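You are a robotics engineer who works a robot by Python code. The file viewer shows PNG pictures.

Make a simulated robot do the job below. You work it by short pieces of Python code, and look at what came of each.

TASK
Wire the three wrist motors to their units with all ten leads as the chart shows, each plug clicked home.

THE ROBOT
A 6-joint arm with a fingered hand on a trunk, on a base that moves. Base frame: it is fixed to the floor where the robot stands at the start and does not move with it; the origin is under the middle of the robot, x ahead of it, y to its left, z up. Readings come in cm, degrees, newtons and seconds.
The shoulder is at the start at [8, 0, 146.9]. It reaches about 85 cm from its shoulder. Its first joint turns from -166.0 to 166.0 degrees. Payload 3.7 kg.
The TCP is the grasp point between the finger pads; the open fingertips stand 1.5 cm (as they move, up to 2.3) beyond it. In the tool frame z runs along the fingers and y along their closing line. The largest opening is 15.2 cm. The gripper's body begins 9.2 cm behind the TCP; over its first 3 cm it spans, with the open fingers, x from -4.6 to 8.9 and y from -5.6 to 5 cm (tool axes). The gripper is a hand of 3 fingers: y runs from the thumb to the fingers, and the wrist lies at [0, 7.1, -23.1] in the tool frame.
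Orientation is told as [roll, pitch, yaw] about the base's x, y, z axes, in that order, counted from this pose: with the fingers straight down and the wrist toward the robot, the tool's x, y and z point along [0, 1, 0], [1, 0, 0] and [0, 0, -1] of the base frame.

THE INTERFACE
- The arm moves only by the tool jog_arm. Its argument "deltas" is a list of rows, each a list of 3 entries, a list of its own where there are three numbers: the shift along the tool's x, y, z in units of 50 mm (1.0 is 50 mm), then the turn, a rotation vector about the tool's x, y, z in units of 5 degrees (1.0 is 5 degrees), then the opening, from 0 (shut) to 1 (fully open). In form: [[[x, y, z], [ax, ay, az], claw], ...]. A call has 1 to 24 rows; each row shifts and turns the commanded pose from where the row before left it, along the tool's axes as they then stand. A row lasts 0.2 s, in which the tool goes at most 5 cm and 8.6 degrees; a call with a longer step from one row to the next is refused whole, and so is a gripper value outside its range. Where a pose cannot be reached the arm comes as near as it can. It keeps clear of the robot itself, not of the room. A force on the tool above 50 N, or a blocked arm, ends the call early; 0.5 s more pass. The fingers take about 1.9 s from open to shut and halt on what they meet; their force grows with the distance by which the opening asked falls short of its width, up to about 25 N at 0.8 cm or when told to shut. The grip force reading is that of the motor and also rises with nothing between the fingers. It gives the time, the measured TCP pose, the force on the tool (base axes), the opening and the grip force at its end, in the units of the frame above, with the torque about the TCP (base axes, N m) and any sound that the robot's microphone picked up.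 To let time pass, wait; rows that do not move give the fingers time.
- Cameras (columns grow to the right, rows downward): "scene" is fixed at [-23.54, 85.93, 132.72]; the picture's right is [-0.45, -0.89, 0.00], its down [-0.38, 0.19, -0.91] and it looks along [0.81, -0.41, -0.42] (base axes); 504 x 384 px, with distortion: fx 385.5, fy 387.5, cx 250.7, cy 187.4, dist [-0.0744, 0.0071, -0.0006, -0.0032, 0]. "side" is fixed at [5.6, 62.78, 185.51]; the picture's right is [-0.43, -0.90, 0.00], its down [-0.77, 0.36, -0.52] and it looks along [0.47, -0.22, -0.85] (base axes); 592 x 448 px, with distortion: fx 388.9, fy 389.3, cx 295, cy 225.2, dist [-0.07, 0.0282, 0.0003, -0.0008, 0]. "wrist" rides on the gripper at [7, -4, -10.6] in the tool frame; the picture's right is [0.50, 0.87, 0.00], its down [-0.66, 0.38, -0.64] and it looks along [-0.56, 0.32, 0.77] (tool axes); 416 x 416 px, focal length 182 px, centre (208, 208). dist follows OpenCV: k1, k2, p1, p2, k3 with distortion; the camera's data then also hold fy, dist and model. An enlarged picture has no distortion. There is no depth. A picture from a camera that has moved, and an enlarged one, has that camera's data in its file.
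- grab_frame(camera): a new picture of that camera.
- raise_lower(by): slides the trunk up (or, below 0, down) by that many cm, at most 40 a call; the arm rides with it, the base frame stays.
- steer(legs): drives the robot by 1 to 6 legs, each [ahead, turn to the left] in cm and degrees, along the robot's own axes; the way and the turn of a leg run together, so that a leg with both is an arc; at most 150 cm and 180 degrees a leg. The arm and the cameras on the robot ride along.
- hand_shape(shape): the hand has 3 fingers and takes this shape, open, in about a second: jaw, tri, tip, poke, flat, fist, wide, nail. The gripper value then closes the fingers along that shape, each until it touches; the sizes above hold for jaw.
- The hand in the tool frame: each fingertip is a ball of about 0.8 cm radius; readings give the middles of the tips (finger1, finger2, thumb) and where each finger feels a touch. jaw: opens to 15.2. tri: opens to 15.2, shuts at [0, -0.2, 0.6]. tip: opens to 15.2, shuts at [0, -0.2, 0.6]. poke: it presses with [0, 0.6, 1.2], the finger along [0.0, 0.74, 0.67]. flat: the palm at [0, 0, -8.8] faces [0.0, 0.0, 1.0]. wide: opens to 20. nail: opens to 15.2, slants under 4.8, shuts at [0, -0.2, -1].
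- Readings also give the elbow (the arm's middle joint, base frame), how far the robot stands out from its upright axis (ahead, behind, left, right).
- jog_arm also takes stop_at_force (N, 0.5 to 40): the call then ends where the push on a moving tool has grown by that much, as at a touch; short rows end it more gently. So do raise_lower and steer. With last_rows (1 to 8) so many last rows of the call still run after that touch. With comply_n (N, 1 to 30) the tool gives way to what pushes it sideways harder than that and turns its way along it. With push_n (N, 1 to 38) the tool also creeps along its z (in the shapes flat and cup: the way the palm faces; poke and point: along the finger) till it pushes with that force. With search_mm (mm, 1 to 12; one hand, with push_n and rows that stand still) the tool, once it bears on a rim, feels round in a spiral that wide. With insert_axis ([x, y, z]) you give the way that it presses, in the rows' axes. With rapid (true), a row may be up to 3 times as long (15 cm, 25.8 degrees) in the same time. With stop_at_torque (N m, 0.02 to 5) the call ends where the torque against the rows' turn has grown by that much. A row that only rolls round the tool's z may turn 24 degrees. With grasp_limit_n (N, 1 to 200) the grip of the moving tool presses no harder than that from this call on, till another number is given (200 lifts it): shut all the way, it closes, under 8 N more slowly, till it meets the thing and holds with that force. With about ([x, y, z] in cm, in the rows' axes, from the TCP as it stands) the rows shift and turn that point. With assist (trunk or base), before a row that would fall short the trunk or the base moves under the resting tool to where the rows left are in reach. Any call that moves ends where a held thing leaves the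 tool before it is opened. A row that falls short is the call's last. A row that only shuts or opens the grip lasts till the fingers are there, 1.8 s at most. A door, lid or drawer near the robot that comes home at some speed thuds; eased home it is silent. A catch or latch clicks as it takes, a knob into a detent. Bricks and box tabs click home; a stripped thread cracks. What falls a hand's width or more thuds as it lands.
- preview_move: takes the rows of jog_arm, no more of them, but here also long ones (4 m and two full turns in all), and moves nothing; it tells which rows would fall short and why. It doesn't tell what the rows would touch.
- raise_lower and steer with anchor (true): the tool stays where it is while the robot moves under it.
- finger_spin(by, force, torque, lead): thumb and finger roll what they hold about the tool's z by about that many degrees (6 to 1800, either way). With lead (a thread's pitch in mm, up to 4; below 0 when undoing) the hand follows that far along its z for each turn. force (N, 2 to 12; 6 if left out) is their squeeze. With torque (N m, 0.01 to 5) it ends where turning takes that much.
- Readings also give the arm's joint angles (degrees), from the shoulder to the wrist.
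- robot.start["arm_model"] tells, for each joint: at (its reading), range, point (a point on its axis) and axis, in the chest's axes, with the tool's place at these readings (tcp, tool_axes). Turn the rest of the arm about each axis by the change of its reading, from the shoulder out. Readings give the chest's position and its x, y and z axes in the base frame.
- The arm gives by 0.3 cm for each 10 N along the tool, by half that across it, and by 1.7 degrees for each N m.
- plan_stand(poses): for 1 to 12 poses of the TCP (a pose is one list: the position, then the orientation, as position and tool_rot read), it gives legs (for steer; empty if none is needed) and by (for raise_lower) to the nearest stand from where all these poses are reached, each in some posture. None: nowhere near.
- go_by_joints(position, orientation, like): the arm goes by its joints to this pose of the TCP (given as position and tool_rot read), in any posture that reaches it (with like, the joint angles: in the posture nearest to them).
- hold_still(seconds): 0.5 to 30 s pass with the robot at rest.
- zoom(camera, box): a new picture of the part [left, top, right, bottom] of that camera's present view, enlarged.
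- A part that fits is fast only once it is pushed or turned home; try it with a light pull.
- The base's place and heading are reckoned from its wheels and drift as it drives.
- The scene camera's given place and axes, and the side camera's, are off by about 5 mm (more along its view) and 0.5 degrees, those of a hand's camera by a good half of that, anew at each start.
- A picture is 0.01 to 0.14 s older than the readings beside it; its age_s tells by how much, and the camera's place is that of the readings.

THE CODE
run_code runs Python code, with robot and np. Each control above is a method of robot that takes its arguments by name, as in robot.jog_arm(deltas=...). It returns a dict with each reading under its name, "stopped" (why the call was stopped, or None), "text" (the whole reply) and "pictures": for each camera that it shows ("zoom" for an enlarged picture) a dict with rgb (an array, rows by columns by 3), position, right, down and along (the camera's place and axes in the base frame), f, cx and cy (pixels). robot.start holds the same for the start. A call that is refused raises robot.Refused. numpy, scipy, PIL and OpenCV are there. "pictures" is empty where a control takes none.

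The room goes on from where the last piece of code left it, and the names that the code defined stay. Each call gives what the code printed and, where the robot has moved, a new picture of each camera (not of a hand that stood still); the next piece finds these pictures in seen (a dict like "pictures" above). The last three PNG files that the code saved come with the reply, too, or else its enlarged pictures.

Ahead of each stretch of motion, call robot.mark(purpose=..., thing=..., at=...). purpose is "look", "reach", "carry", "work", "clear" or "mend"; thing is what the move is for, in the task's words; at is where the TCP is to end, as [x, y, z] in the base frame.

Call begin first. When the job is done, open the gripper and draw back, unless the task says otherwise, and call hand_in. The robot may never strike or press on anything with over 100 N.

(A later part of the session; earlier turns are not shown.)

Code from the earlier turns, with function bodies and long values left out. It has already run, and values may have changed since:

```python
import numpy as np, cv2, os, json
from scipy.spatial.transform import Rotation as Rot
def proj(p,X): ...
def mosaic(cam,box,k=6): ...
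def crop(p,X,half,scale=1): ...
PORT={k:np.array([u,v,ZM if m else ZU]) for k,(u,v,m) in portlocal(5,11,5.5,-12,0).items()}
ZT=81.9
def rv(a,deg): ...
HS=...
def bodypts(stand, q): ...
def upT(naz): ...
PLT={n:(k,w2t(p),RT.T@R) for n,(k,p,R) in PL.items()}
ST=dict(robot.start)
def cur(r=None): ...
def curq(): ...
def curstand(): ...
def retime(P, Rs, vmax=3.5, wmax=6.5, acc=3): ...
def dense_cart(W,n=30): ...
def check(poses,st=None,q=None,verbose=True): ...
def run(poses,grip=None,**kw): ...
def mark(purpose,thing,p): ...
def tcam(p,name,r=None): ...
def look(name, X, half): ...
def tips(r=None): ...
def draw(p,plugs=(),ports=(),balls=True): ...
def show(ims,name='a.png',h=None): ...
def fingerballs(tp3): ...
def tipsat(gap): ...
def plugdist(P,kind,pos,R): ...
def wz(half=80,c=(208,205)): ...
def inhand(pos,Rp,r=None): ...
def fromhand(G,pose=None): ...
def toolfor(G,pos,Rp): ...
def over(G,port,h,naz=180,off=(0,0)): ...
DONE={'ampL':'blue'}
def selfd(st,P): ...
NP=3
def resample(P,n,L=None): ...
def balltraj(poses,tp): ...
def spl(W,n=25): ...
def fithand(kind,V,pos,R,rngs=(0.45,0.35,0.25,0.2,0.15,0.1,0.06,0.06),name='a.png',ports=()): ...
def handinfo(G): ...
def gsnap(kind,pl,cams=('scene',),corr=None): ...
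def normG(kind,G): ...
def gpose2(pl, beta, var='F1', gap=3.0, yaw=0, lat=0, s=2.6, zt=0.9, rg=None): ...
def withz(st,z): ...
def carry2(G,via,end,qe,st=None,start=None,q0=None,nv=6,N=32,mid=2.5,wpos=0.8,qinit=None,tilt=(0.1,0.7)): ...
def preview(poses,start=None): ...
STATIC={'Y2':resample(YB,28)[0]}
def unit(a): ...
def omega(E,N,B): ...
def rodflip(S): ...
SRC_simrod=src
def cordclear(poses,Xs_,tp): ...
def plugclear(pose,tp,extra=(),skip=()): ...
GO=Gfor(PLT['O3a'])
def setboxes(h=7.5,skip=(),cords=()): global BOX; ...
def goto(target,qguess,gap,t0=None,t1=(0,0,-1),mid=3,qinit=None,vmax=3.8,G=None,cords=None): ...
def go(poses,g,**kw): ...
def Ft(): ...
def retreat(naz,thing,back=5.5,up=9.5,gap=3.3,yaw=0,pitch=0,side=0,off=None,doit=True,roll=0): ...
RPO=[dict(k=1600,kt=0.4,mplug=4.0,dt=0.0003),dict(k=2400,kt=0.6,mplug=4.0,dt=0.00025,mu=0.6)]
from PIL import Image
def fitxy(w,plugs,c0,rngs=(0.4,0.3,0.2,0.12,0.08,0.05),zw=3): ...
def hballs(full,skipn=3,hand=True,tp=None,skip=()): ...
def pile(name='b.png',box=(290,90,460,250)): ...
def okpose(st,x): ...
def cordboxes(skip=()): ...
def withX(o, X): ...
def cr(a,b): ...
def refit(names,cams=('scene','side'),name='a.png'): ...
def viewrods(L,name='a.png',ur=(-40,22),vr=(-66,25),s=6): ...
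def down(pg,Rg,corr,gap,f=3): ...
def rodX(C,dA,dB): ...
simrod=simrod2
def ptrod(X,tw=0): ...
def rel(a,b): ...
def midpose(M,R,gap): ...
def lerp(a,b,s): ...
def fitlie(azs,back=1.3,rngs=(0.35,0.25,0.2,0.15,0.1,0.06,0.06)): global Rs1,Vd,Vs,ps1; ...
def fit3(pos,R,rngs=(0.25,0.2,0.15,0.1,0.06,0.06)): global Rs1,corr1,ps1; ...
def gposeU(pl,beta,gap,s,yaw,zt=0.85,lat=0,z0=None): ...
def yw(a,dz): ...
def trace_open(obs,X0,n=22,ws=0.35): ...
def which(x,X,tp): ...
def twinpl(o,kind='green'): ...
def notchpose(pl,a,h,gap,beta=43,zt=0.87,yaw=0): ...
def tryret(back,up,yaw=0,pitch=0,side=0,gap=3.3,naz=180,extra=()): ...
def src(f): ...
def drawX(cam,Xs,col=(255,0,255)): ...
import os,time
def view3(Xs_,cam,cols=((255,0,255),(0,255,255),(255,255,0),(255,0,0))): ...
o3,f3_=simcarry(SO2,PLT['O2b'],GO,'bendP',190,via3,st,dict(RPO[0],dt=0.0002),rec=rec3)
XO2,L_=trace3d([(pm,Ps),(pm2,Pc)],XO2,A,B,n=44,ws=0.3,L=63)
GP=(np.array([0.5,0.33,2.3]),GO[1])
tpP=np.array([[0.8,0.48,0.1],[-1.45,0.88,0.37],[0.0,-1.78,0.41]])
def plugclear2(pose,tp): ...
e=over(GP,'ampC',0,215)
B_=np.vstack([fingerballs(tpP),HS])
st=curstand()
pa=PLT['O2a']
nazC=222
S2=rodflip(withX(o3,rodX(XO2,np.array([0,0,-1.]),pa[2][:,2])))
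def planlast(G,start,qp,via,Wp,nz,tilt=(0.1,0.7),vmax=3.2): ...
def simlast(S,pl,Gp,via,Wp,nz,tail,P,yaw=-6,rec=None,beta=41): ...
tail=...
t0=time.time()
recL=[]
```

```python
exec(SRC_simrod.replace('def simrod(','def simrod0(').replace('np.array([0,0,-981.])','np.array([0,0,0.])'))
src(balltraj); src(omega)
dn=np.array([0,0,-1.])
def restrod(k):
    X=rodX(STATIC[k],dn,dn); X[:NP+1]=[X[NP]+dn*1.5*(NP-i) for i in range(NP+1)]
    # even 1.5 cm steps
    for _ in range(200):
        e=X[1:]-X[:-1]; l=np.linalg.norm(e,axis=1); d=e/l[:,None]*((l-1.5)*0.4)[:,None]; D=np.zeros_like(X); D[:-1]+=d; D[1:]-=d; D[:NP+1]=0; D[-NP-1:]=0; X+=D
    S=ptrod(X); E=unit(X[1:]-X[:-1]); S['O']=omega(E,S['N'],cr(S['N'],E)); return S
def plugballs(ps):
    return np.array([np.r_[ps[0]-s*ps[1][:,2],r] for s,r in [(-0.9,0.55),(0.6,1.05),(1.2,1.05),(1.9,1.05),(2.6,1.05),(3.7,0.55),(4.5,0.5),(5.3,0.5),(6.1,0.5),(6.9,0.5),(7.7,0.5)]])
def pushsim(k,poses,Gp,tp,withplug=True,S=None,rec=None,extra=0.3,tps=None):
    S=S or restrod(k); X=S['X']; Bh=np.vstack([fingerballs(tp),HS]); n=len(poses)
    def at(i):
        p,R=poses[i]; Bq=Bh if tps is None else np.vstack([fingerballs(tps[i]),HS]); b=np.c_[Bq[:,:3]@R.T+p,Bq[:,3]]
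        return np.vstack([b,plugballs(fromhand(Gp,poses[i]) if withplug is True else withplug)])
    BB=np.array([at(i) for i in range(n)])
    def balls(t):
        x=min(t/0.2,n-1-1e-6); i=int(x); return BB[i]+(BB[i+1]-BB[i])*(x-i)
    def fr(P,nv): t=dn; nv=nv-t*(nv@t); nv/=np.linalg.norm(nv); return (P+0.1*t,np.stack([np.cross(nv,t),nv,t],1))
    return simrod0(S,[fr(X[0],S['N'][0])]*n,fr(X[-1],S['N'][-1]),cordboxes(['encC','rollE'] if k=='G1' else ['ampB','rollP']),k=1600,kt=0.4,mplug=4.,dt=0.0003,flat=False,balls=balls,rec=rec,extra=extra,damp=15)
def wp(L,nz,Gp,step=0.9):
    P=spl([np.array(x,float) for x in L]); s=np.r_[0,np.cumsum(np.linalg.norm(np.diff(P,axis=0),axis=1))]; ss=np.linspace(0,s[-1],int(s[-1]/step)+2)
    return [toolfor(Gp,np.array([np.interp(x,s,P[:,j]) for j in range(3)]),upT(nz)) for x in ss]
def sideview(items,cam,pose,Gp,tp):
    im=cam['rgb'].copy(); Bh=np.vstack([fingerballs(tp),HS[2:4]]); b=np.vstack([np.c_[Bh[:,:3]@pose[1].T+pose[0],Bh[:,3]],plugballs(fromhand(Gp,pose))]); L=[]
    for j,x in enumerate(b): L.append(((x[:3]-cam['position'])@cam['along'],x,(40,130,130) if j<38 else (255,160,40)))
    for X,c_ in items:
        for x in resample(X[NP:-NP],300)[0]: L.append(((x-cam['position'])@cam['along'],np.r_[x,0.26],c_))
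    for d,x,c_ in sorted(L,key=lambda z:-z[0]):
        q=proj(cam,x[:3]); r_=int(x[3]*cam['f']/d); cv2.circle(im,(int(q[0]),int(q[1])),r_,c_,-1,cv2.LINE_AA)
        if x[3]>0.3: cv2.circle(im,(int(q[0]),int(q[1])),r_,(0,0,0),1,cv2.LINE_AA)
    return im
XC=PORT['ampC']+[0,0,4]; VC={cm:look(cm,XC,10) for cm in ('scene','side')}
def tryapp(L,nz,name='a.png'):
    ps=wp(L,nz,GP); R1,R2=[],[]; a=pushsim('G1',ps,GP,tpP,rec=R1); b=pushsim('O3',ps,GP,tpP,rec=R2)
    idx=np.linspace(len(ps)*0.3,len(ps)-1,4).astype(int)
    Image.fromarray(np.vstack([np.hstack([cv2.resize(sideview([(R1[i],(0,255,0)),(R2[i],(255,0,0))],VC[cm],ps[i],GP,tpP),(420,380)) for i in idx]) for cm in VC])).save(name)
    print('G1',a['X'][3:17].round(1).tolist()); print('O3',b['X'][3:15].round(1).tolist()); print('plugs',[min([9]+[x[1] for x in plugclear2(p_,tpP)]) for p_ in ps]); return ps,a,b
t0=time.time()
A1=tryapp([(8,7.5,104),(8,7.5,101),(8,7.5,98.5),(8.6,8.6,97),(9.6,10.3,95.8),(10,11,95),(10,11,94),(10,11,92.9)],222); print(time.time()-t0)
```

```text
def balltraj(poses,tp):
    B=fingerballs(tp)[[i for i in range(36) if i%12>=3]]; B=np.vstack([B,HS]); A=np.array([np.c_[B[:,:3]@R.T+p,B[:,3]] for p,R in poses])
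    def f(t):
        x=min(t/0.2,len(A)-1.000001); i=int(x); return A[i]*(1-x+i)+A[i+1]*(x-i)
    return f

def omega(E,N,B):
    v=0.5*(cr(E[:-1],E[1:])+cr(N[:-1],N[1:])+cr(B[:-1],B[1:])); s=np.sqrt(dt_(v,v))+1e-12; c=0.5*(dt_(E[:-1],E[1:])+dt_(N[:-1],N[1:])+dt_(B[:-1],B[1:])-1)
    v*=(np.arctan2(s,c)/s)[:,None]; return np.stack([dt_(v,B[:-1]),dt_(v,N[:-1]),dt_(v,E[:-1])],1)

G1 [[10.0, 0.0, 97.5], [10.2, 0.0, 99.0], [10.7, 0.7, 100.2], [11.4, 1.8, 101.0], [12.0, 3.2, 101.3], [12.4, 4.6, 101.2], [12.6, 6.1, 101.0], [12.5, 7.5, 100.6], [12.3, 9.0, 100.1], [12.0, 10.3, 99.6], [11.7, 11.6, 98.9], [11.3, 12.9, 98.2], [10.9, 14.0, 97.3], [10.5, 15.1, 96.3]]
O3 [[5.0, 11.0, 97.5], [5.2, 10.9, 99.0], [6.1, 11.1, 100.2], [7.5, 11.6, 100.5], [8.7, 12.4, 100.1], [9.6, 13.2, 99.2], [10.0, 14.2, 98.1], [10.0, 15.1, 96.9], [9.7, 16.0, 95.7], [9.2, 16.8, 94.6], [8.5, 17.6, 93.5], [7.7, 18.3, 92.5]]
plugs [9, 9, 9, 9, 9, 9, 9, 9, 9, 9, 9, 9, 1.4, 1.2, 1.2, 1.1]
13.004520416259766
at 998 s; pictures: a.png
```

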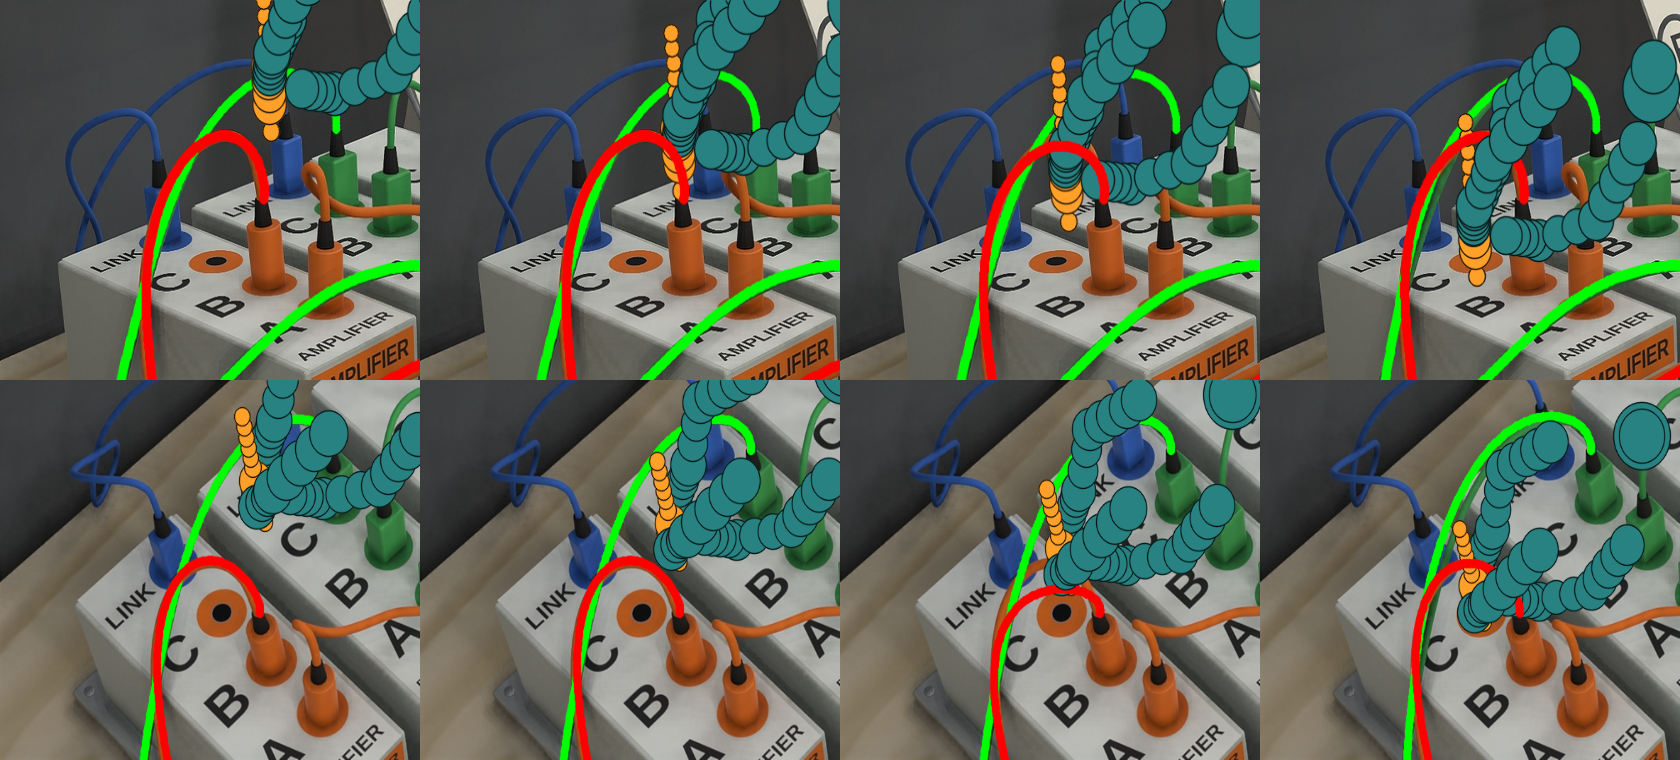

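```python
FLOG=[]
s0=SRC_simrod.replace('def simrod(','def simrod0(').replace('np.array([0,0,-981.])','np.array([0,0,0.])')
s0=s0.replace("pen=np.clip(Bs[:,3]+0.3-L,0,0.02); np.add.at(Y,kb_,d*(0.4*pen/L)[:,None])","pen=np.clip(Bs[:,3]+0.3-L,0,0.25); cf=d*(0.25*pen/L)[:,None]; np.add.at(Y,kb_,cf); FLOG.append((t,*(cf.sum(0)/dt**2*0.45e-5)))")
s0=s0.replace("if it%10==0:","if it%4==0:")
exec(s0)
def fsum():
    F=np.array(FLOG) if FLOG else np.zeros((1,4)); o=[]
    for t in np.arange(0,F[-1,0],0.4):
        m_=(F[:,0]>=t)&(F[:,0]<t+0.4); o.append(F[m_,1:].mean(0).round(1).tolist() if m_.any() else 0)
    FLOG.clear(); return o
def tryapp(L,nz,name='a.png',Gp=None):
    Gp=Gp or GP; ps=wp(L,nz,Gp); R1,R2=[],[]; FLOG.clear(); a=pushsim('G1',ps,Gp,tpP,rec=R1); print('F G1',fsum()); b=pushsim('O3',ps,Gp,tpP,rec=R2); print('F O3',fsum())
    idx=np.linspace(len(ps)*0.4,len(ps),4).astype(int)
    Image.fromarray(np.vstack([np.hstack([cv2.resize(sideview([(R1[i],(0,255,0)),(R2[i],(255,0,0))],VC[cm],ps[min(i,len(ps)-1)],Gp,tpP),(420,380)) for i in idx]) for cm in VC])).save(name)
    print('G1',a['X'][7:17].round(1).tolist()); print('O3',b['X'][3:15].round(1).tolist()); print('plugs',[min([9]+[x[1] for x in plugclear2(p_,tpP)]) for p_ in ps]); return ps,a,b
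A1=tryapp([(8,7.5,104),(8,7.5,101),(8,7.5,98.5),(8.6,8.6,97),(9.6,10.3,95.8),(10,11,95),(10,11,94),(10,11,92.9)],222)
A2=tryapp([(9,7.5,104),(9,7.5,101),(9,7.5,98.5),(9.6,8.8,97.3),(10,10.5,96.8),(10,11,95.5),(10,11,94),(10,11,92.9)],212,name='b.png')
```

```text
F G1 [0, 0, 0, 0, [0.0, 0.0, 0.0], [0.0, -0.0, 0.0], [0.0, 0.0, -0.0], [0.0, -0.0, 0.0], [0.0, -0.0, 0.0]]
F O3 [0, 0, 0, [0.0, 0.0, 0.0], [-0.1, 0.2, -0.1], [-0.3, 0.2, -0.2], [-0.3, 0.2, -0.3], [-0.6, -0.0, -0.3], [-0.7, -0.1, -0.1]]
G1 [[12.0, 3.2, 101.3], [12.4, 4.6, 101.2], [12.6, 6.1, 101.0], [12.5, 7.5, 100.6], [12.3, 9.0, 100.1], [12.0, 10.3, 99.6], [11.7, 11.6, 98.9], [11.3, 12.9, 98.2], [10.9, 14.0, 97.3], [10.5, 15.1, 96.3]]
O3 [[5.0, 11.0, 97.5], [4.5, 10.9, 98.9], [3.9, 11.2, 100.2], [3.5, 12.3, 101.2], [3.5, 13.8, 101.5], [3.7, 15.3, 101.3], [3.9, 16.6, 100.6], [4.0, 17.7, 99.6], [4.0, 18.6, 98.4], [4.0, 19.3, 97.1], [3.8, 19.9, 95.7], [3.6, 20.4, 94.3]]
plugs [9, 9, 9, 9, 9, 9, 9, 9, 9, 9, 9, 9, 1.4, 1.2, 1.2, 1.1]
F G1 [0, 0, 0, [0.0, 0.0, 0.0], [0.0, 0.0, 0.0], [0.0, 0.0, 0.0], [0.0, 0.0, 0.0], [0.0, 0.0, 0.0], [0.0, 0.0, 0.0]]
F O3 [0, 0, 0, [0.0, 0.0, -0.0], [-0.0, 0.1, -0.1], [-0.2, 0.0, -0.2], [-0.3, 0.1, -0.4], [-0.5, 0.1, -0.5], [-0.5, 0.0, -0.6]]
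G1 [[11.7, 3.4, 101.2], [12.0, 4.9, 101.1], [12.0, 6.3, 100.8], [11.9, 7.8, 100.3], [11.6, 9.2, 99.8], [11.3, 10.5, 99.2], [10.9, 11.8, 98.6], [10.5, 13.0, 97.8], [10.1, 14.2, 96.9], [9.8, 15.2, 95.9]]
O3 [[5.0, 11.0, 97.5], [4.6, 11.2, 99.0], [4.3, 12.3, 99.9], [4.3, 13.8, 100.1], [4.7, 15.2, 99.7], [5.2, 16.3, 98.7], [5.5, 17.1, 97.5], [5.6, 17.8, 96.2], [5.4, 18.3, 94.8], [5.1, 18.8, 93.4], [4.6, 19.2, 92.0], [4.0, 19.6, 90.7]]
plugs [9, 9, 9, 9, 9, 9, 9, 9, 9, 9, 9, 1.2, 0.6, 0.5, 0.5, 0.5]
at 998 s; pictures: a.png, b.png
```

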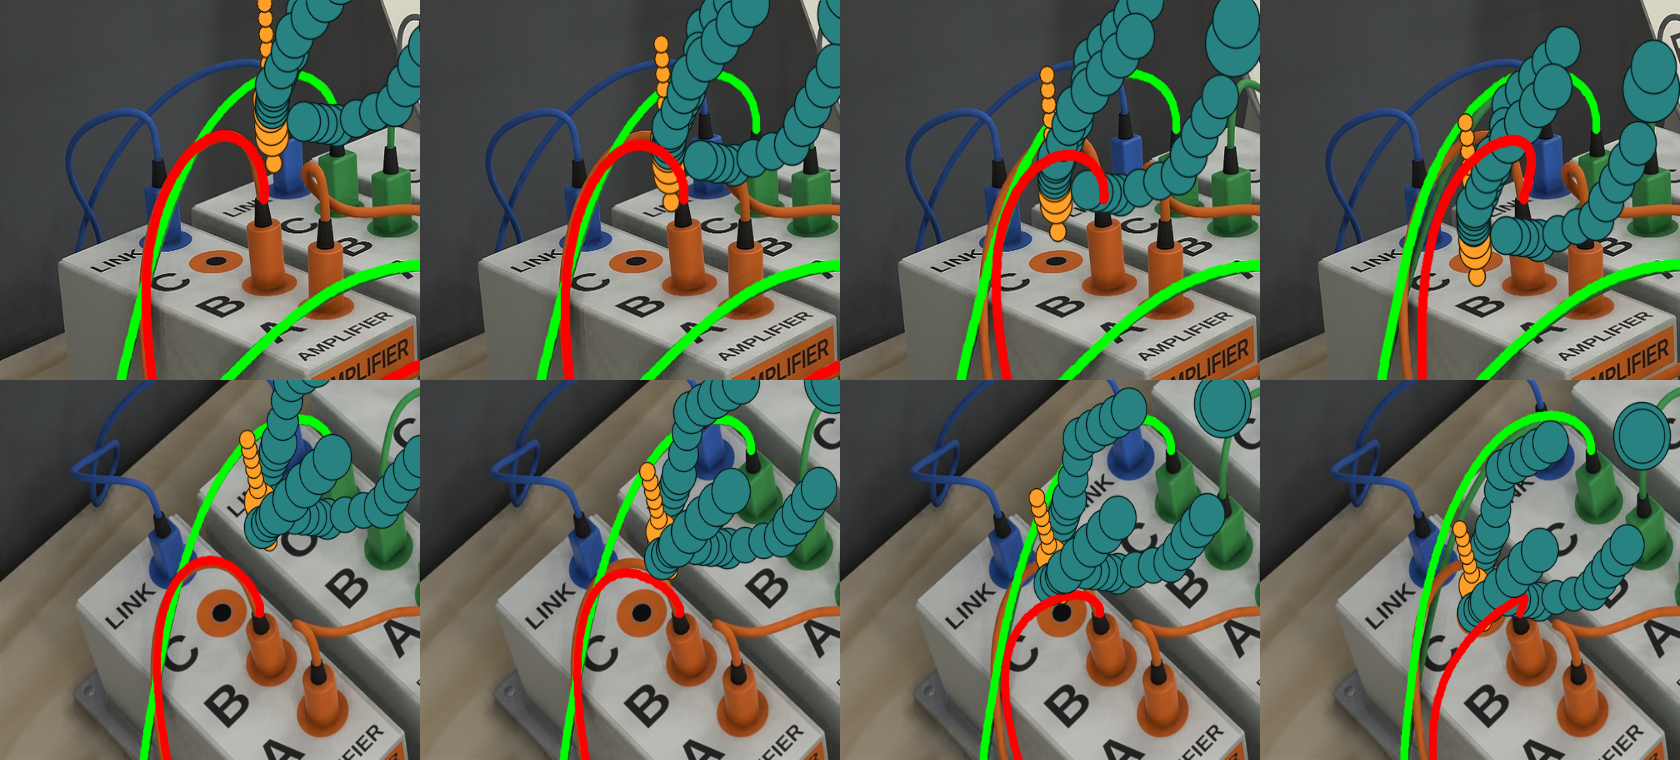

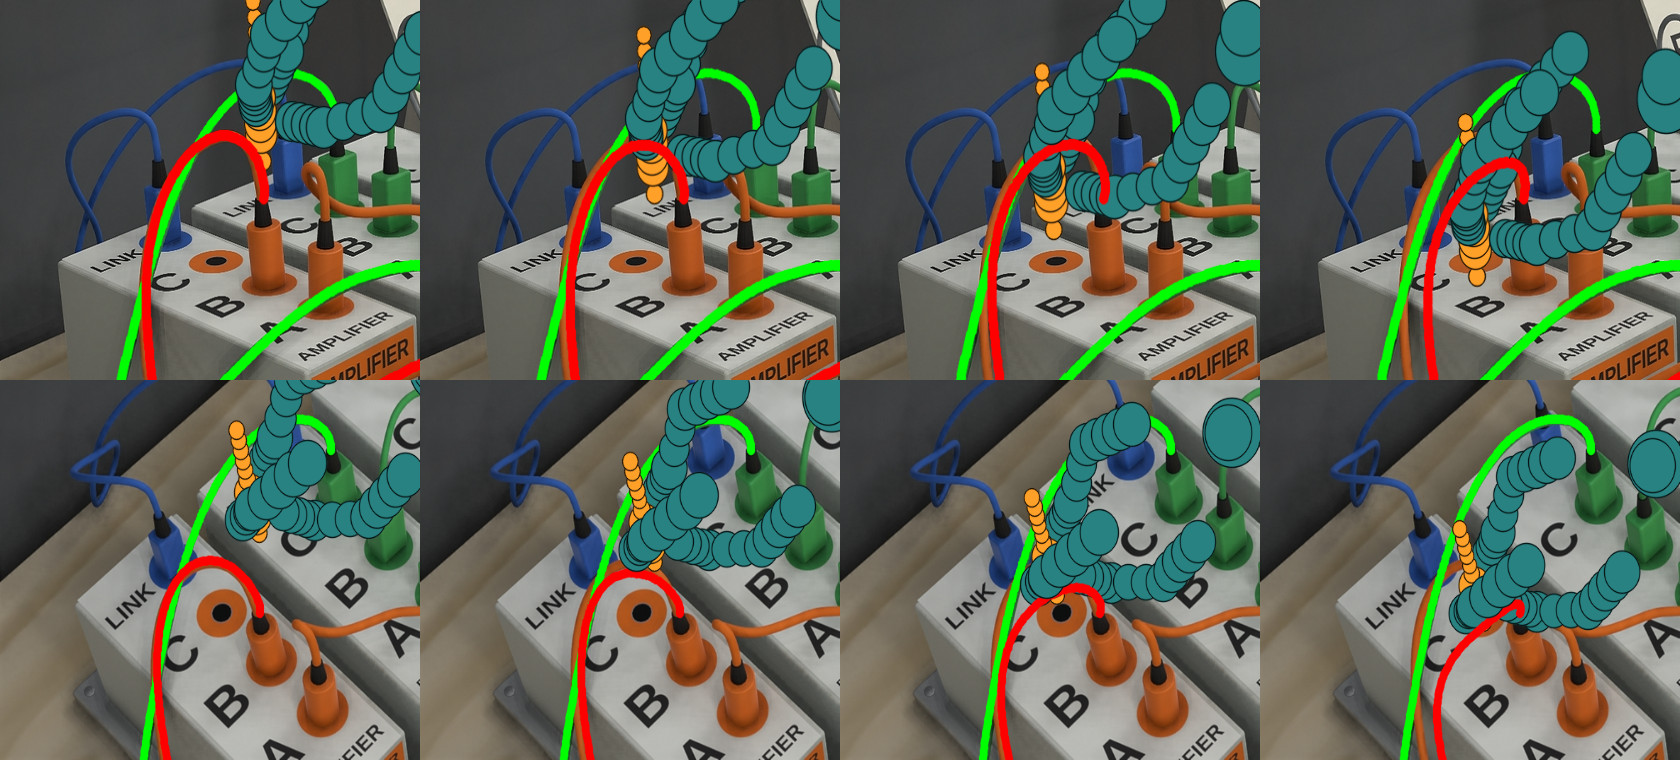

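```python
STATIC['O2']=XO2
pl=PLT['O2a']; gap=3.05
pg,Rg=gpose2(pl,42,gap=gap,s=2.45,yaw=-5); hv=(pg+[0,0,2.2],Rg); b=okpose(st,hv); print(b, okpose(st,(pg,Rg)))
poses,c=goto(hv,b[1],gap,t0=(-0.3,-0.6,0.6))
print(len(poses)); print(cordclear(poses,list(STATIC.values()),tipsat(gap))); print([plugclear(x,tipsat(gap)) for x in poses])
print(cordclear([(pg,Rg)],[XO2[:-2]],tipsat(gap)),which((pg,Rg),XO2[:-2],tipsat(gap)))
print(preview(poses))
```

```text
(np.float64(2.777362034001186), array([  16.59513366,  -10.09886038,   90.41508672,  -41.97425368,
        -75.35279518, -169.22263797])) (np.float64(6.270920715730597), array([  16.59513366,   -8.80338422,   84.15726053,  -42.96558626,
        -71.69132669, -165.72907928]))
  rows 16 margins [107.  53.  31.  95.   4.   3.] hand 5.1 arm 7.3 maxdq 9 end [  17.  -10.   90.  -42.  -75. -169.]
   [[-29, -2, 99], [-30, -7, 98], [-30, -16, 95], [-29, -27, 92], [-28, -37, 89], [-28, -41, 86]]
   finger clearance 2.96 self 3.3
16
[4.1, 5.1, 6.2, 5.2, 4.5, 4.9, 6.3, 7.6, 7.3, 7.8, 7.0, 5.7, 4.8, 3.3, 2.6, 2.4]
[5.8, 6.5, 6.7, 5.3, 4.4, 4.6, 5.8, 6.8, 7.6, 8.1, 9.1, 10.3, 10.1, 10.8, 11.6, 12.0]
[3.2] (3.2, 'th4', [-25.8, -36.0, 83.1], [-24.6, -40.1, 84.0])
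   preview: every row is in reach
True
at 998 s; pictures: scene, wrist, side
```

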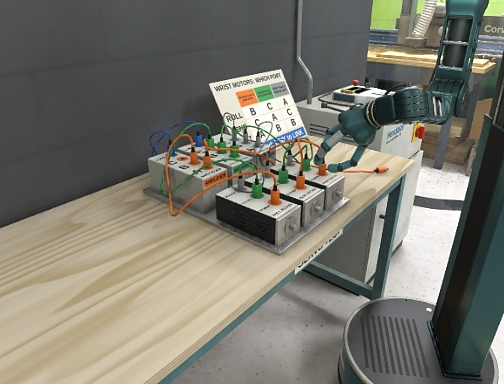

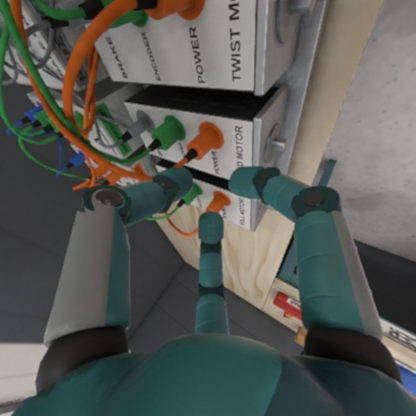

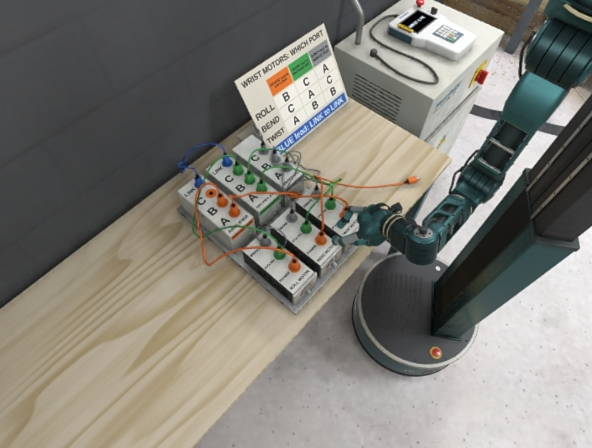

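```python
pgh,Rgh=gpose2(pl,42,gap=gap,s=2.45,yaw=-11); hv=(pgh+[0,0,2.2],Rgh); b=okpose(st,hv); print(b)
poses,c=goto(hv,b[1],gap,t0=(-0.3,-0.6,0.6)); cc=cordclear(poses,list(STATIC.values()),tipsat(gap)); print(cc)
if c['m']>3 and min(cc)>1.5 and preview(poses):
    mark('reach','free plug of the orange BEND lead',pg)
    r=go(poses,gap/15.2)
    w=tcam(mosaic('wrist',[130,120,290,280],k=3),'wrist')
    refit(['O2a'],name='d.png'); pl=PLT['O2a']
    wc,corr=fitxy(w,[pl],np.array([-0.35,-0.2,0]))
    show([draw(wc,[pl],[],False)]+[draw(crop(look(cm,pl[1]-1.5*pl[2][:,2],6),pl[1]-1.5*pl[2][:,2],100,2),[pl],[],False) for cm in ('scene','side')],h=480)
```

```text
(np.float64(5.856668694825544), array([  18.34477909,   -7.64699331,   88.13860337,  -41.96797027,
        -78.28661186, -166.14333131]))
  rows 16 margins [106.  54.  29.  95.   4.   6.] hand 5.2 arm 7.6 maxdq 9 end [  18.   -8.   88.  -42.  -78. -166.]
   [[-29, -2, 99], [-30, -9, 99], [-30, -18, 96], [-29, -27, 93], [-29, -37, 90], [-28, -41, 86]]
   finger clearance 2.94 self 3.9
[4.2, 5.4, 5.9, 4.9, 4.9, 6.1, 6.9, 7.4, 8.0, 8.4, 7.8, 6.4, 5.1, 3.4, 2.6, 2.2]
   preview: every row is in reach
t=1001.2 tcp [-28.52 -40.89  86.18] F [ 0.3 -0.4 -0.1] gap 3.02 ff 0.0 q [  19   -8   88  -42  -78 -166] zc 146.62 | joints allow a turn about the tool's z of: [80.0, 0.0]
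   left [0.04 0.25 0.07] 0.13
O2a [-29.47 -42.64  82.95] -117.0 res 0.020 moved [-0.    0.01  0.  ]
[-0.26 -0.1  -0.   -0.   -0.   -0.  ] res 0.007 77 corr [-0.26 -0.1  -0.  ]
at 1001 s; pictures: scene, wrist, side, d.png, a.png
```

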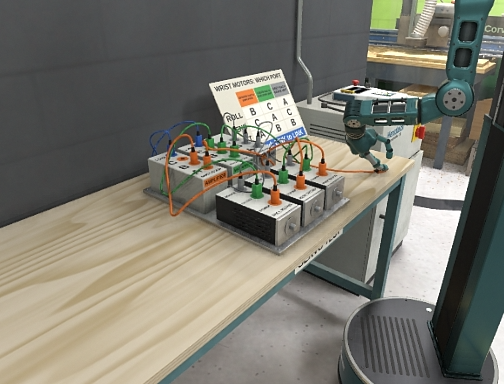

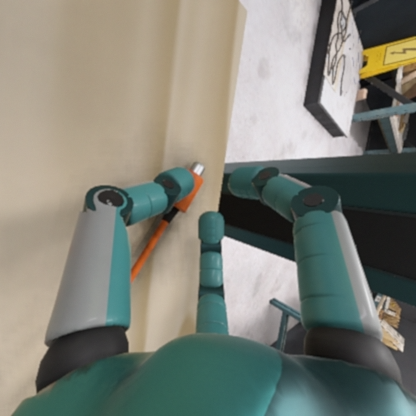

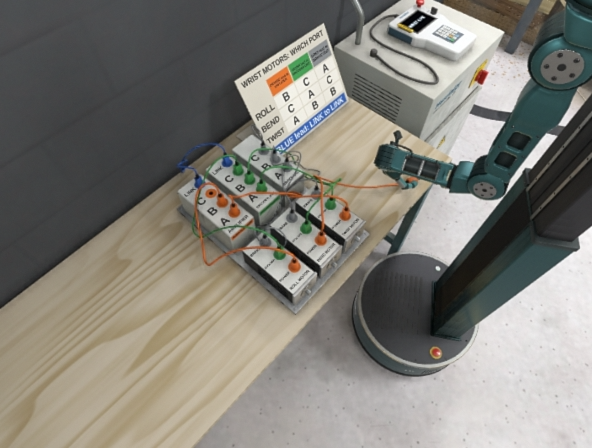

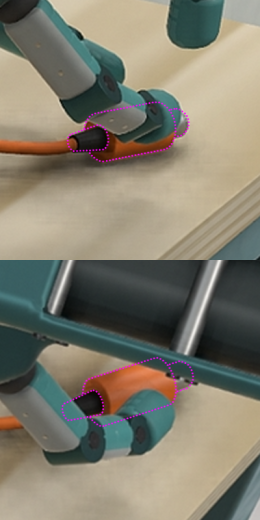

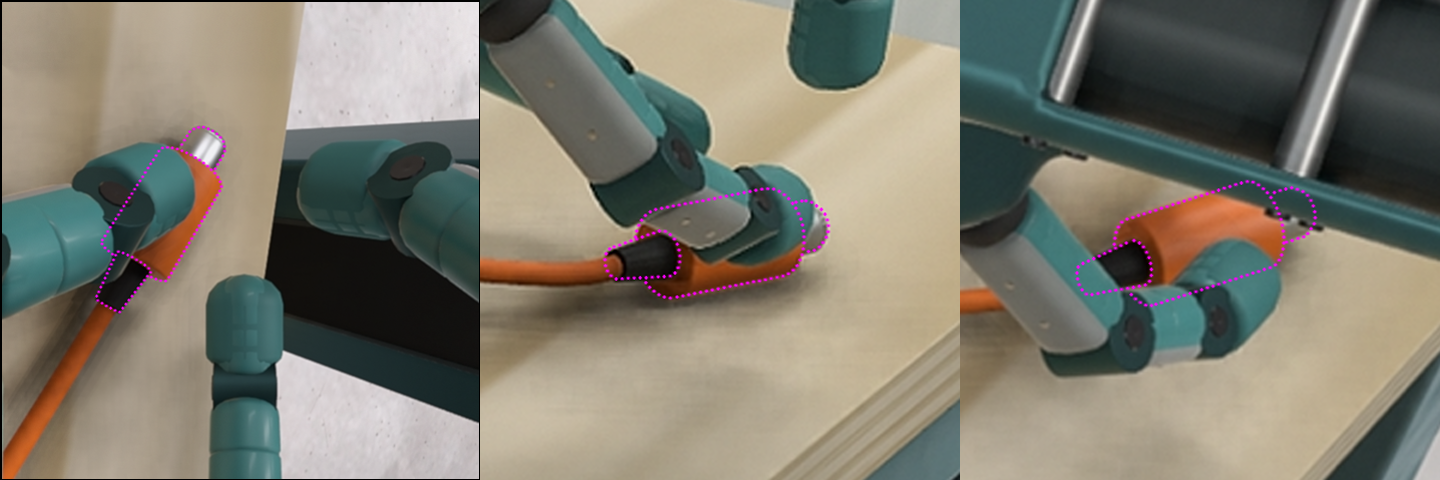

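```python
gap=3.35
pg,Rg=gpose2(pl,42,gap=gap,s=2.45,yaw=-5); print(okpose(st,(pg-corr,Rg)))
T=down(pg,Rg,corr,gap); print(((T-pl[1])@pl[2]).round(2))
w=tcam(mosaic('wrist',[130,120,290,280],k=3),'wrist'); wc,corr2=fitxy(w,[pl],corr)
print((((tips()+corr2)-pl[1])@pl[2]).round(2))
show([draw(wc,[pl],[],False)]+[draw(crop(look(cm,pl[1]-1.5*pl[2][:,2],6),pl[1]-1.5*pl[2][:,2],100,2),[pl],[],False) for cm in ('scene','side')],h=480)
```

```text
(np.float64(6.175937463606147), array([  16.44049208,   -8.44882778,   83.95948216,  -42.9299665 ,
        -71.82154215, -165.82406254]))
t=1003.3 tcp [-28.16 -40.32  84.11] F [0.2 0.3 1.4] gap 3.33 ff 0.1 q [  16   -8   84  -43  -72 -165] zc 146.61 | touch: [-, -, [-0.45, -2.62, 1.61]] ; joints allow a turn about the tool's z of: [110.0, 0.0] ; stopped in row 8: the force on the tool changed by as much as was asked; the commanded pose now lies on the row's line, as far along as the tool got
   left [-0.05 -0.22 -0.55] 0.32
   over table [0.91 0.93]
[[-0.26  2.58 -0.38]
 [-2.05 -0.14 -3.06]
 [ 2.08 -0.12 -2.62]]
[-0.45 -0.06  0.01 -0.    0.   -0.  ] res 0.009 111 corr [-0.45 -0.06  0.01]
[[-0.44  2.59 -0.33]
 [-2.24 -0.13 -3.02]
 [ 1.89 -0.11 -2.57]]
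at 1003 s; pictures: scene, wrist, side, a.png
```

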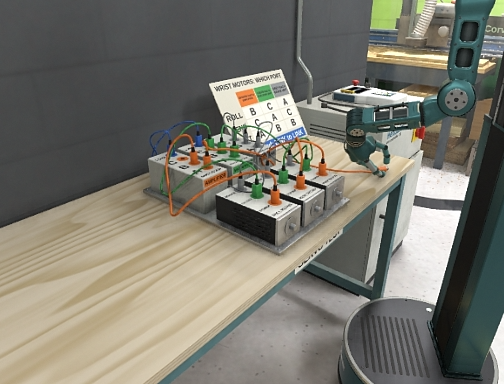

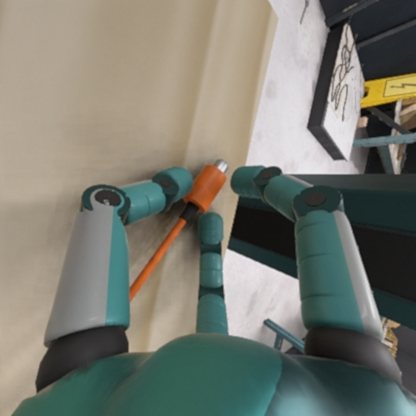

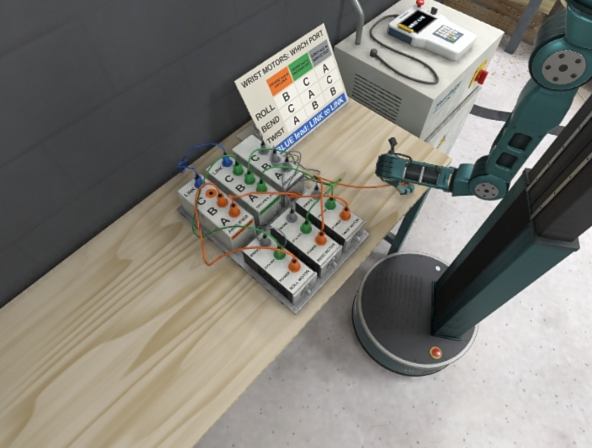

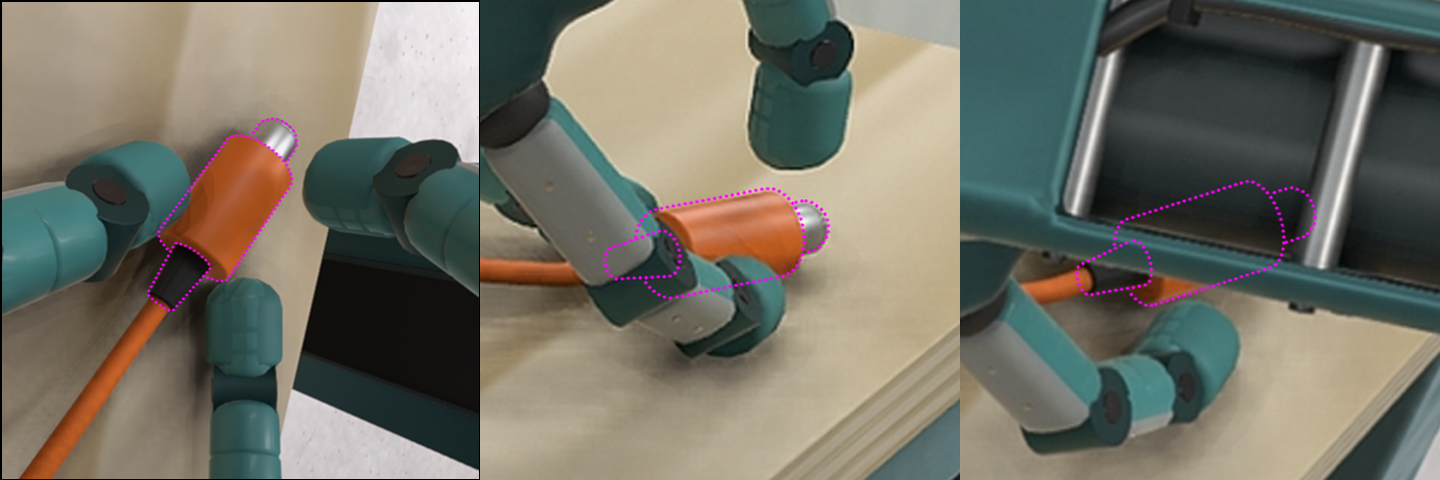

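```python
p,R=cur(); corr=corr2
d=0.17*pl[2][:,0]+0.2*pl[2][:,2]; R2=rv([0,0,1],2.5)@R
ps=[(p+d*0.7+[0,0,-0.05],rv([0,0,1],1.5)@R),(p+d+[0,0,-0.24],R2),(p+d+[0,0,-0.42],R2),(p+d+[0,0,-0.56],R2),(p+d+[0,0,-0.56],R2),(p+d+[0,0,-0.56],R2)]
r=run(ps,grip=np.array([3.0,2.6,2.2,1.3,1.3,1.3])/15.2,grasp_limit_n=16); print(r['fingertips'],r.get('touch'))
G,V=gsnap('orange',pl,cams=('scene',),corr=corr); ps_,Rs_=fromhand(G); G=normG('orange',inhand(ps_-corr,Rs_)); handinfo(G); print(G[0].round(2),(tips()+corr)[:,2]-ZT)
```

```text
t=1004.6 tcp [-28.   -40.53  84.  ] F [-1.7  0.6 10.5] gap 2.64 ff 15.0 q [  16   -9   84  -44  -70 -166] zc 146.57 | mean force: [-1.0, 0.34, 9.66] ; touch: [[0.46, 0.43, 0.94], [-1.24, 0.41, 0.32], [-0.17, -1.3, 0.41]] ; joints allow a turn about the tool's z of: [100.0, 0.0]
   left [-0.09 -0.04 -0.45] 0.28
[[0.81, 0.51, 0.02], [-1.55, 0.84, 0.35], [0.05, -1.81, 0.52]] [[0.46, 0.43, 0.94], [-1.24, 0.41, 0.32], [-0.17, -1.3, 0.41]]
  fit moved [-0.17  0.01 -0.02] [0.3 0.4 1.7] res 0.012
  tips in plug frame [[0.51, 1.71, -1.88], [-0.93, 0.12, -2.95], [2.15, -0.02, -2.62]] beta 42
  tips in plug frame [[0.18, 1.73, -1.63], [-1.3, 0.17, -2.7], [1.77, -0.04, -2.37]] beta 42
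[0.61 0.41 2.39] [2.80976733 1.17976908 1.13299383]
at 1005 s; pictures: scene, wrist, side, a.png
```

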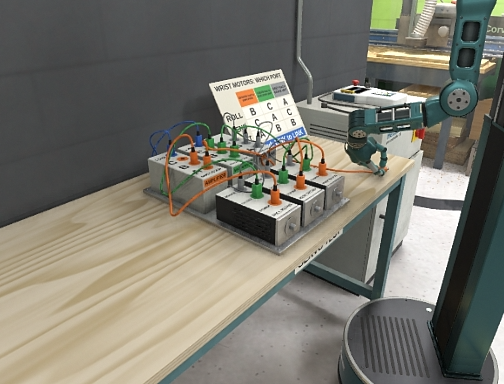

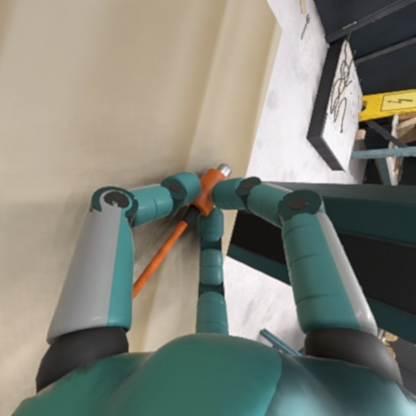

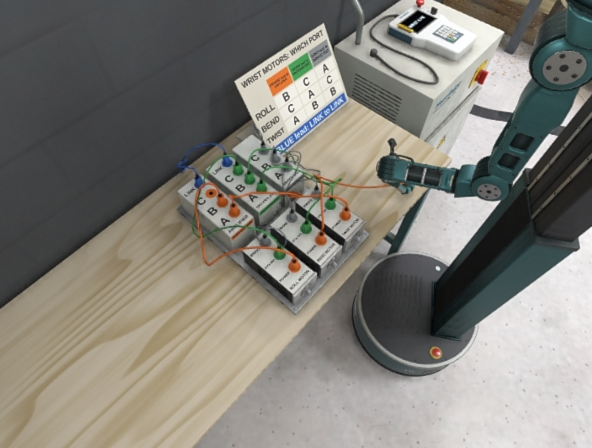

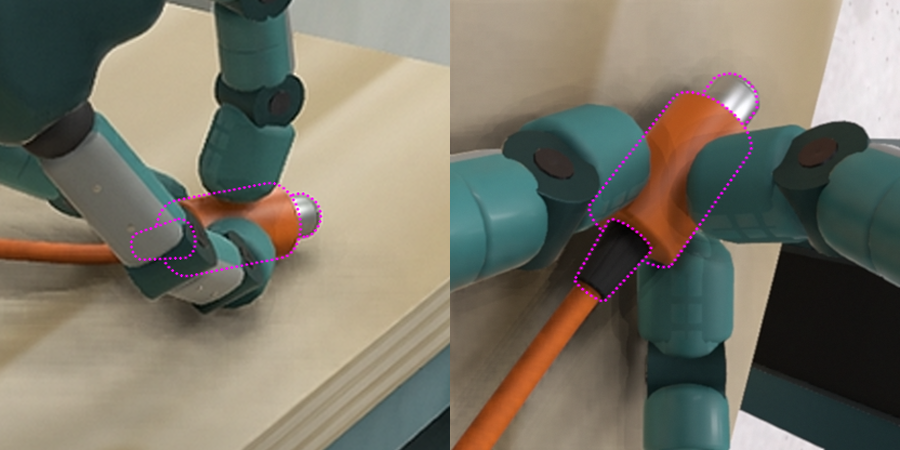

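```python
p,R=cur()
r=run([(p,R),(p,R)],grip=1.3/15.2,grasp_limit_n=3); print(r['fingertips'],r.get('touch'),(tips()+corr)[:,2]-ZT)
```

```text
t=1005.5 tcp [-27.99 -40.57  83.79] F [-0.2 -0.7  6. ] gap 2.56 ff 4.5 q [  16   -9   84  -44  -70 -166] zc 146.55 | mean force: [-0.7, -0.26, 9.07] ; touch: [-, [-1.3, 0.45, 0.37], [-0.34, -1.25, 0.46]] ; joints allow a turn about the tool's z of: [100.0, 0.0]
   left [-0.01  0.04  0.21] 0.34
[[1.24, 0.67, 0.26], [-1.58, 0.86, 0.39], [0.05, -1.81, 0.52]] [None, [-1.3, 0.45, 0.37], [-0.34, -1.25, 0.46]] [2.77418762 0.9278061  0.92779859]
at 1005 s; pictures: scene, wrist, side
```

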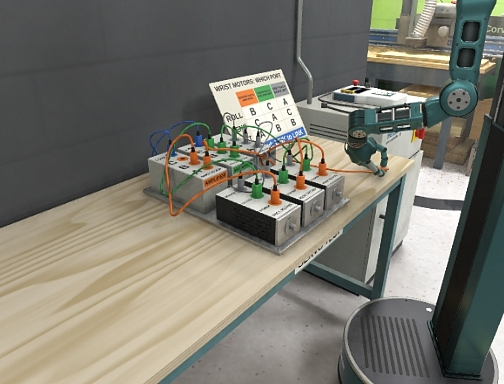

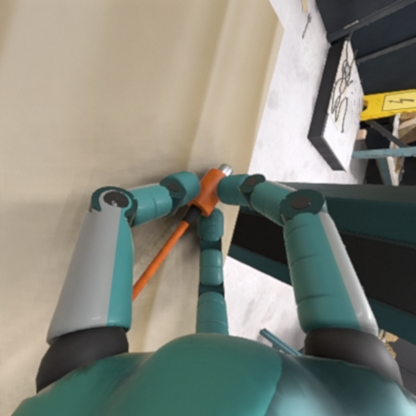

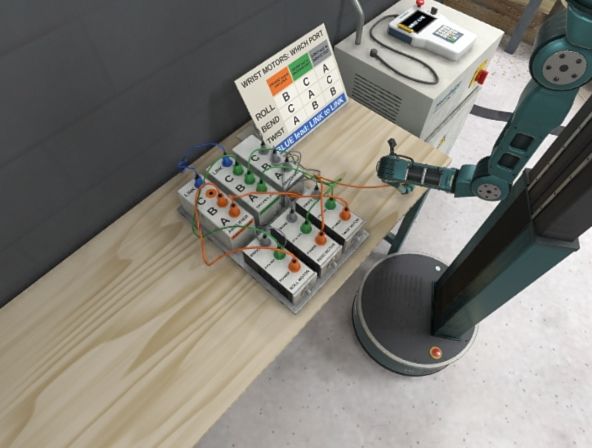

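```python
p,R=cur()
r=run([(p,R),(p,R),(p,R)],grip=1.3/15.2,grasp_limit_n=16); print(r['fingertips'],r.get('touch'),(tips()+corr)[:,2]-ZT)
w=wz(62); ps_,Rs_=fithand('orange',{'wrist':w},*fromhand((G[0]+[0,0,-0.1],G[1])),name='a.png'); G=normG('orange',inhand(ps_,Rs_)); handinfo(G); print(G[0].round(2))
```

```text
t=1006.2 tcp [-28.   -40.58  83.8 ] F [0.2 0.  6.7] gap 2.56 ff 16.2 q [  16   -9   84  -44  -70 -166] zc 146.56 | mean force: [0.21, -0.54, 6.34] ; touch: [[0.7, 0.49, 1.04], [-1.26, 0.4, 0.44], [-0.31, -1.22, 0.48]] ; joints allow a turn about the tool's z of: [100.0, 0.0]
   left [ 0.    0.01 -0.01] 0.34
[[0.99, 0.63, 0.18], [-1.52, 0.9, 0.35], [0.05, -1.81, 0.52]] [[0.7, 0.49, 1.04], [-1.26, 0.4, 0.44], [-0.31, -1.22, 0.48]] [2.66378112 1.0212188  0.93299383]
  fit moved [0.02 0.15 0.22] [-1.5  0.6 29.2] res 0.005
  tips in plug frame [[0.14, 1.61, -1.47], [-1.36, 0.08, -2.82], [1.75, -0.19, -2.52]] beta 43
[0.85 0.52 2.36]
at 1006 s; pictures: scene, wrist, side, a.png
```

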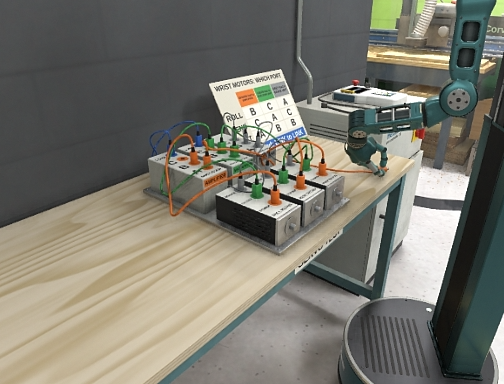

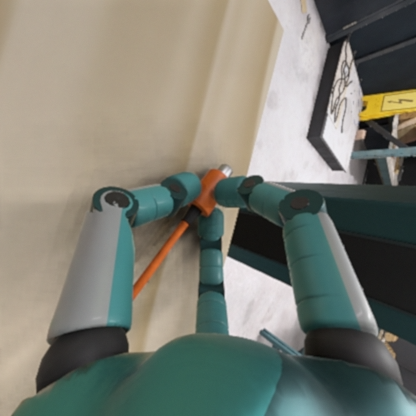

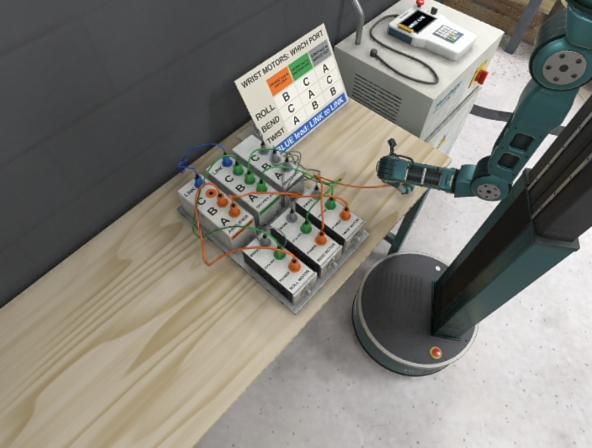

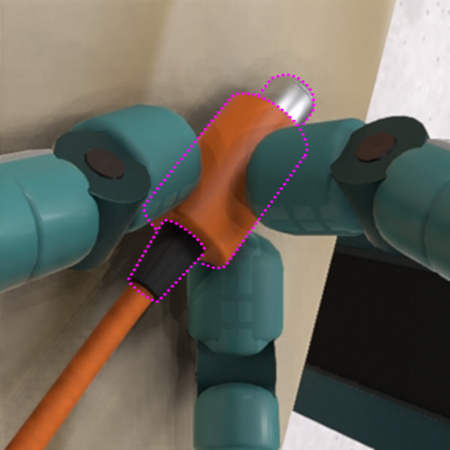

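```python
nazC=218; STATIC.pop('O2',None)
p,R=cur(); start=(p+[0,0,1.0],rv([0,0,1],-2)@R)
Dn,full,c=planlast(G,start,curq(),[(-27,-42,88.5),(-19,-41,97),(-9,-34,106),(-2,-20,112),(4,-4,114.5)],(8.6,7.3,114),nazC)
print([fromhand(G,x)[0].round().astype(int).tolist() for x in full[::2]]); print([round(float(fromhand(G,x)[1][2,2]),2) for x in full[::2]])
print('self',[(selfd(st,bodypts(st,q)[0])-bodypts(st,q)[1]).min().round(1) for q in c['Q'][::2]]); print(np.round(c['Q'][::3]).astype(int).tolist())
print(cordclear(full,list(STATIC.values()),ST['fingertips']))
for zc in (139,137.5,136):
    print(zc,[(lambda b:None if b is None else (round(float(b[0])),b[1].round().astype(int).tolist()))(okpose(withz(st,zc),over(G,'ampC',h,nazC))) for h in (10,2.6,-1.1)])
```

```text
rows 27 margins [148.  57.  30. 106.  27.   6.] hand 6.6 arm 8.9 maxdq 6 end [  -6.   38.   81.  -34.  -59. -106.]
[[-29, -42, 85], [-27, -42, 89], [-23, -42, 93], [-18, -41, 97], [-14, -39, 101], [-10, -36, 105], [-7, -31, 108], [-4, -26, 110], [-2, -20, 112], [0, -14, 113], [3, -8, 114], [5, -2, 115], [7, 4, 114], [9, 7, 114]]
[0.02, -0.04, -0.15, -0.26, -0.37, -0.49, -0.63, -0.75, -0.84, -0.9, -0.93, -0.97, -0.99, -1.0]
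self [np.float64(5.9), np.float64(6.5), np.float64(7.5), np.float64(7.5), np.float64(7.5), np.float64(7.5), np.float64(7.5), np.float64(7.5), np.float64(7.5), np.float64(7.5), np.float64(7.5), np.float64(7.5), np.float64(7.5), np.float64(7.5)]
[[16, -9, 87, -44, -75, -166], [16, -7, 100, -49, -82, -160], [15, -1, 107, -54, -85, -157], [11, 6, 112, -58, -87, -154], [6, 12, 116, -58, -88, -148], [1, 17, 117, -54, -87, -140], [-4, 22, 113, -50, -82, -131], [-7, 27, 104, -46, -74, -123], [-7, 35, 88, -38, -63, -112]]
[9.8, 10.0, 10.6, 11.4, 12.4, 13.1, 13.0, 13.1, 13.6, 14.3, 15.3, 14.8, 14.2, 13.6, 12.8, 12.5, 12.3, 12.8, 13.1, 13.7, 14.2, 13.8, 13.7, 13.9, 14.5, 14.2, 14.0]
139 [(44, [-9, 42, 64, -42, -50, -94]), (28, [-9, 42, 48, -54, -40, -78]), (14, [-9, 45, 34, -67, -34, -61])]
137.5 [(46, [-9, 43, 66, -41, -53, -97]), (32, [-9, 42, 52, -51, -42, -82]), (21, [-9, 43, 41, -61, -36, -69])]
136 [(48, [-9, 43, 68, -39, -55, -99]), (36, [-9, 41, 56, -48, -44, -86]), (26, [-9, 42, 46, -56, -39, -75])]
at 1006 s; pictures: none, as the robot has not moved
```

```python
off=np.array([0,0.05,0.25])
ps=retime(*dense_cart([cur(),(cur()[0]+[0,0,0.7],rv([0,0,1],-1.5)@cur()[1])]+list(full[0:13])),vmax=3.0,wmax=6.5,acc=2.5); ps=[(a+off,b) for a,b in ps]
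c=check(ps); print(len(ps))
if c['m']>3 and preview(ps):
    mark('carry','orange BEND lead to amplifier C',over(G,'ampC',0,nazC)[0])
    r=run(ps); print(r['fingertips'],r.get('touch'))
    pm=tcam(mosaic('side',[250,90,430,260]),'side'); pm2=tcam(mosaic('scene',[230,60,400,200]),'scene'); Image.fromarray(pm['rgb']).save('b.png'); Image.fromarray(pm2['rgb']).save('c.png')
```

```text
rows 15 margins [147.  57.  31. 106.  27.   5.] hand 6.0 arm 8.8 maxdq 4 end [   6.   13.  116.  -58.  -88. -148.]
15
   preview: every row is in reach
t=1009.7 tcp [ -6.69 -29.83 110.1 ] F [ 0.2 -0.6 -0.8] gap 2.44 ff 15.1 q [   7   12  117  -57  -88 -148] zc 146.59 | touch: [[0.29, 0.44, 0.87], [-1.16, 0.35, 0.34], [-0.3, -1.33, 0.44]] ; joints allow a turn about the tool's z of: [50.0, -20.0]
   left [0.08 0.25 0.28] 0.46
[[0.77, 0.36, 0.11], [-1.52, 0.9, 0.35], [0.05, -1.81, 0.52]] [[0.29, 0.44, 0.87], [-1.16, 0.35, 0.34], [-0.3, -1.33, 0.44]]
at 1010 s; pictures: scene, wrist, side, b.png, c.png
```

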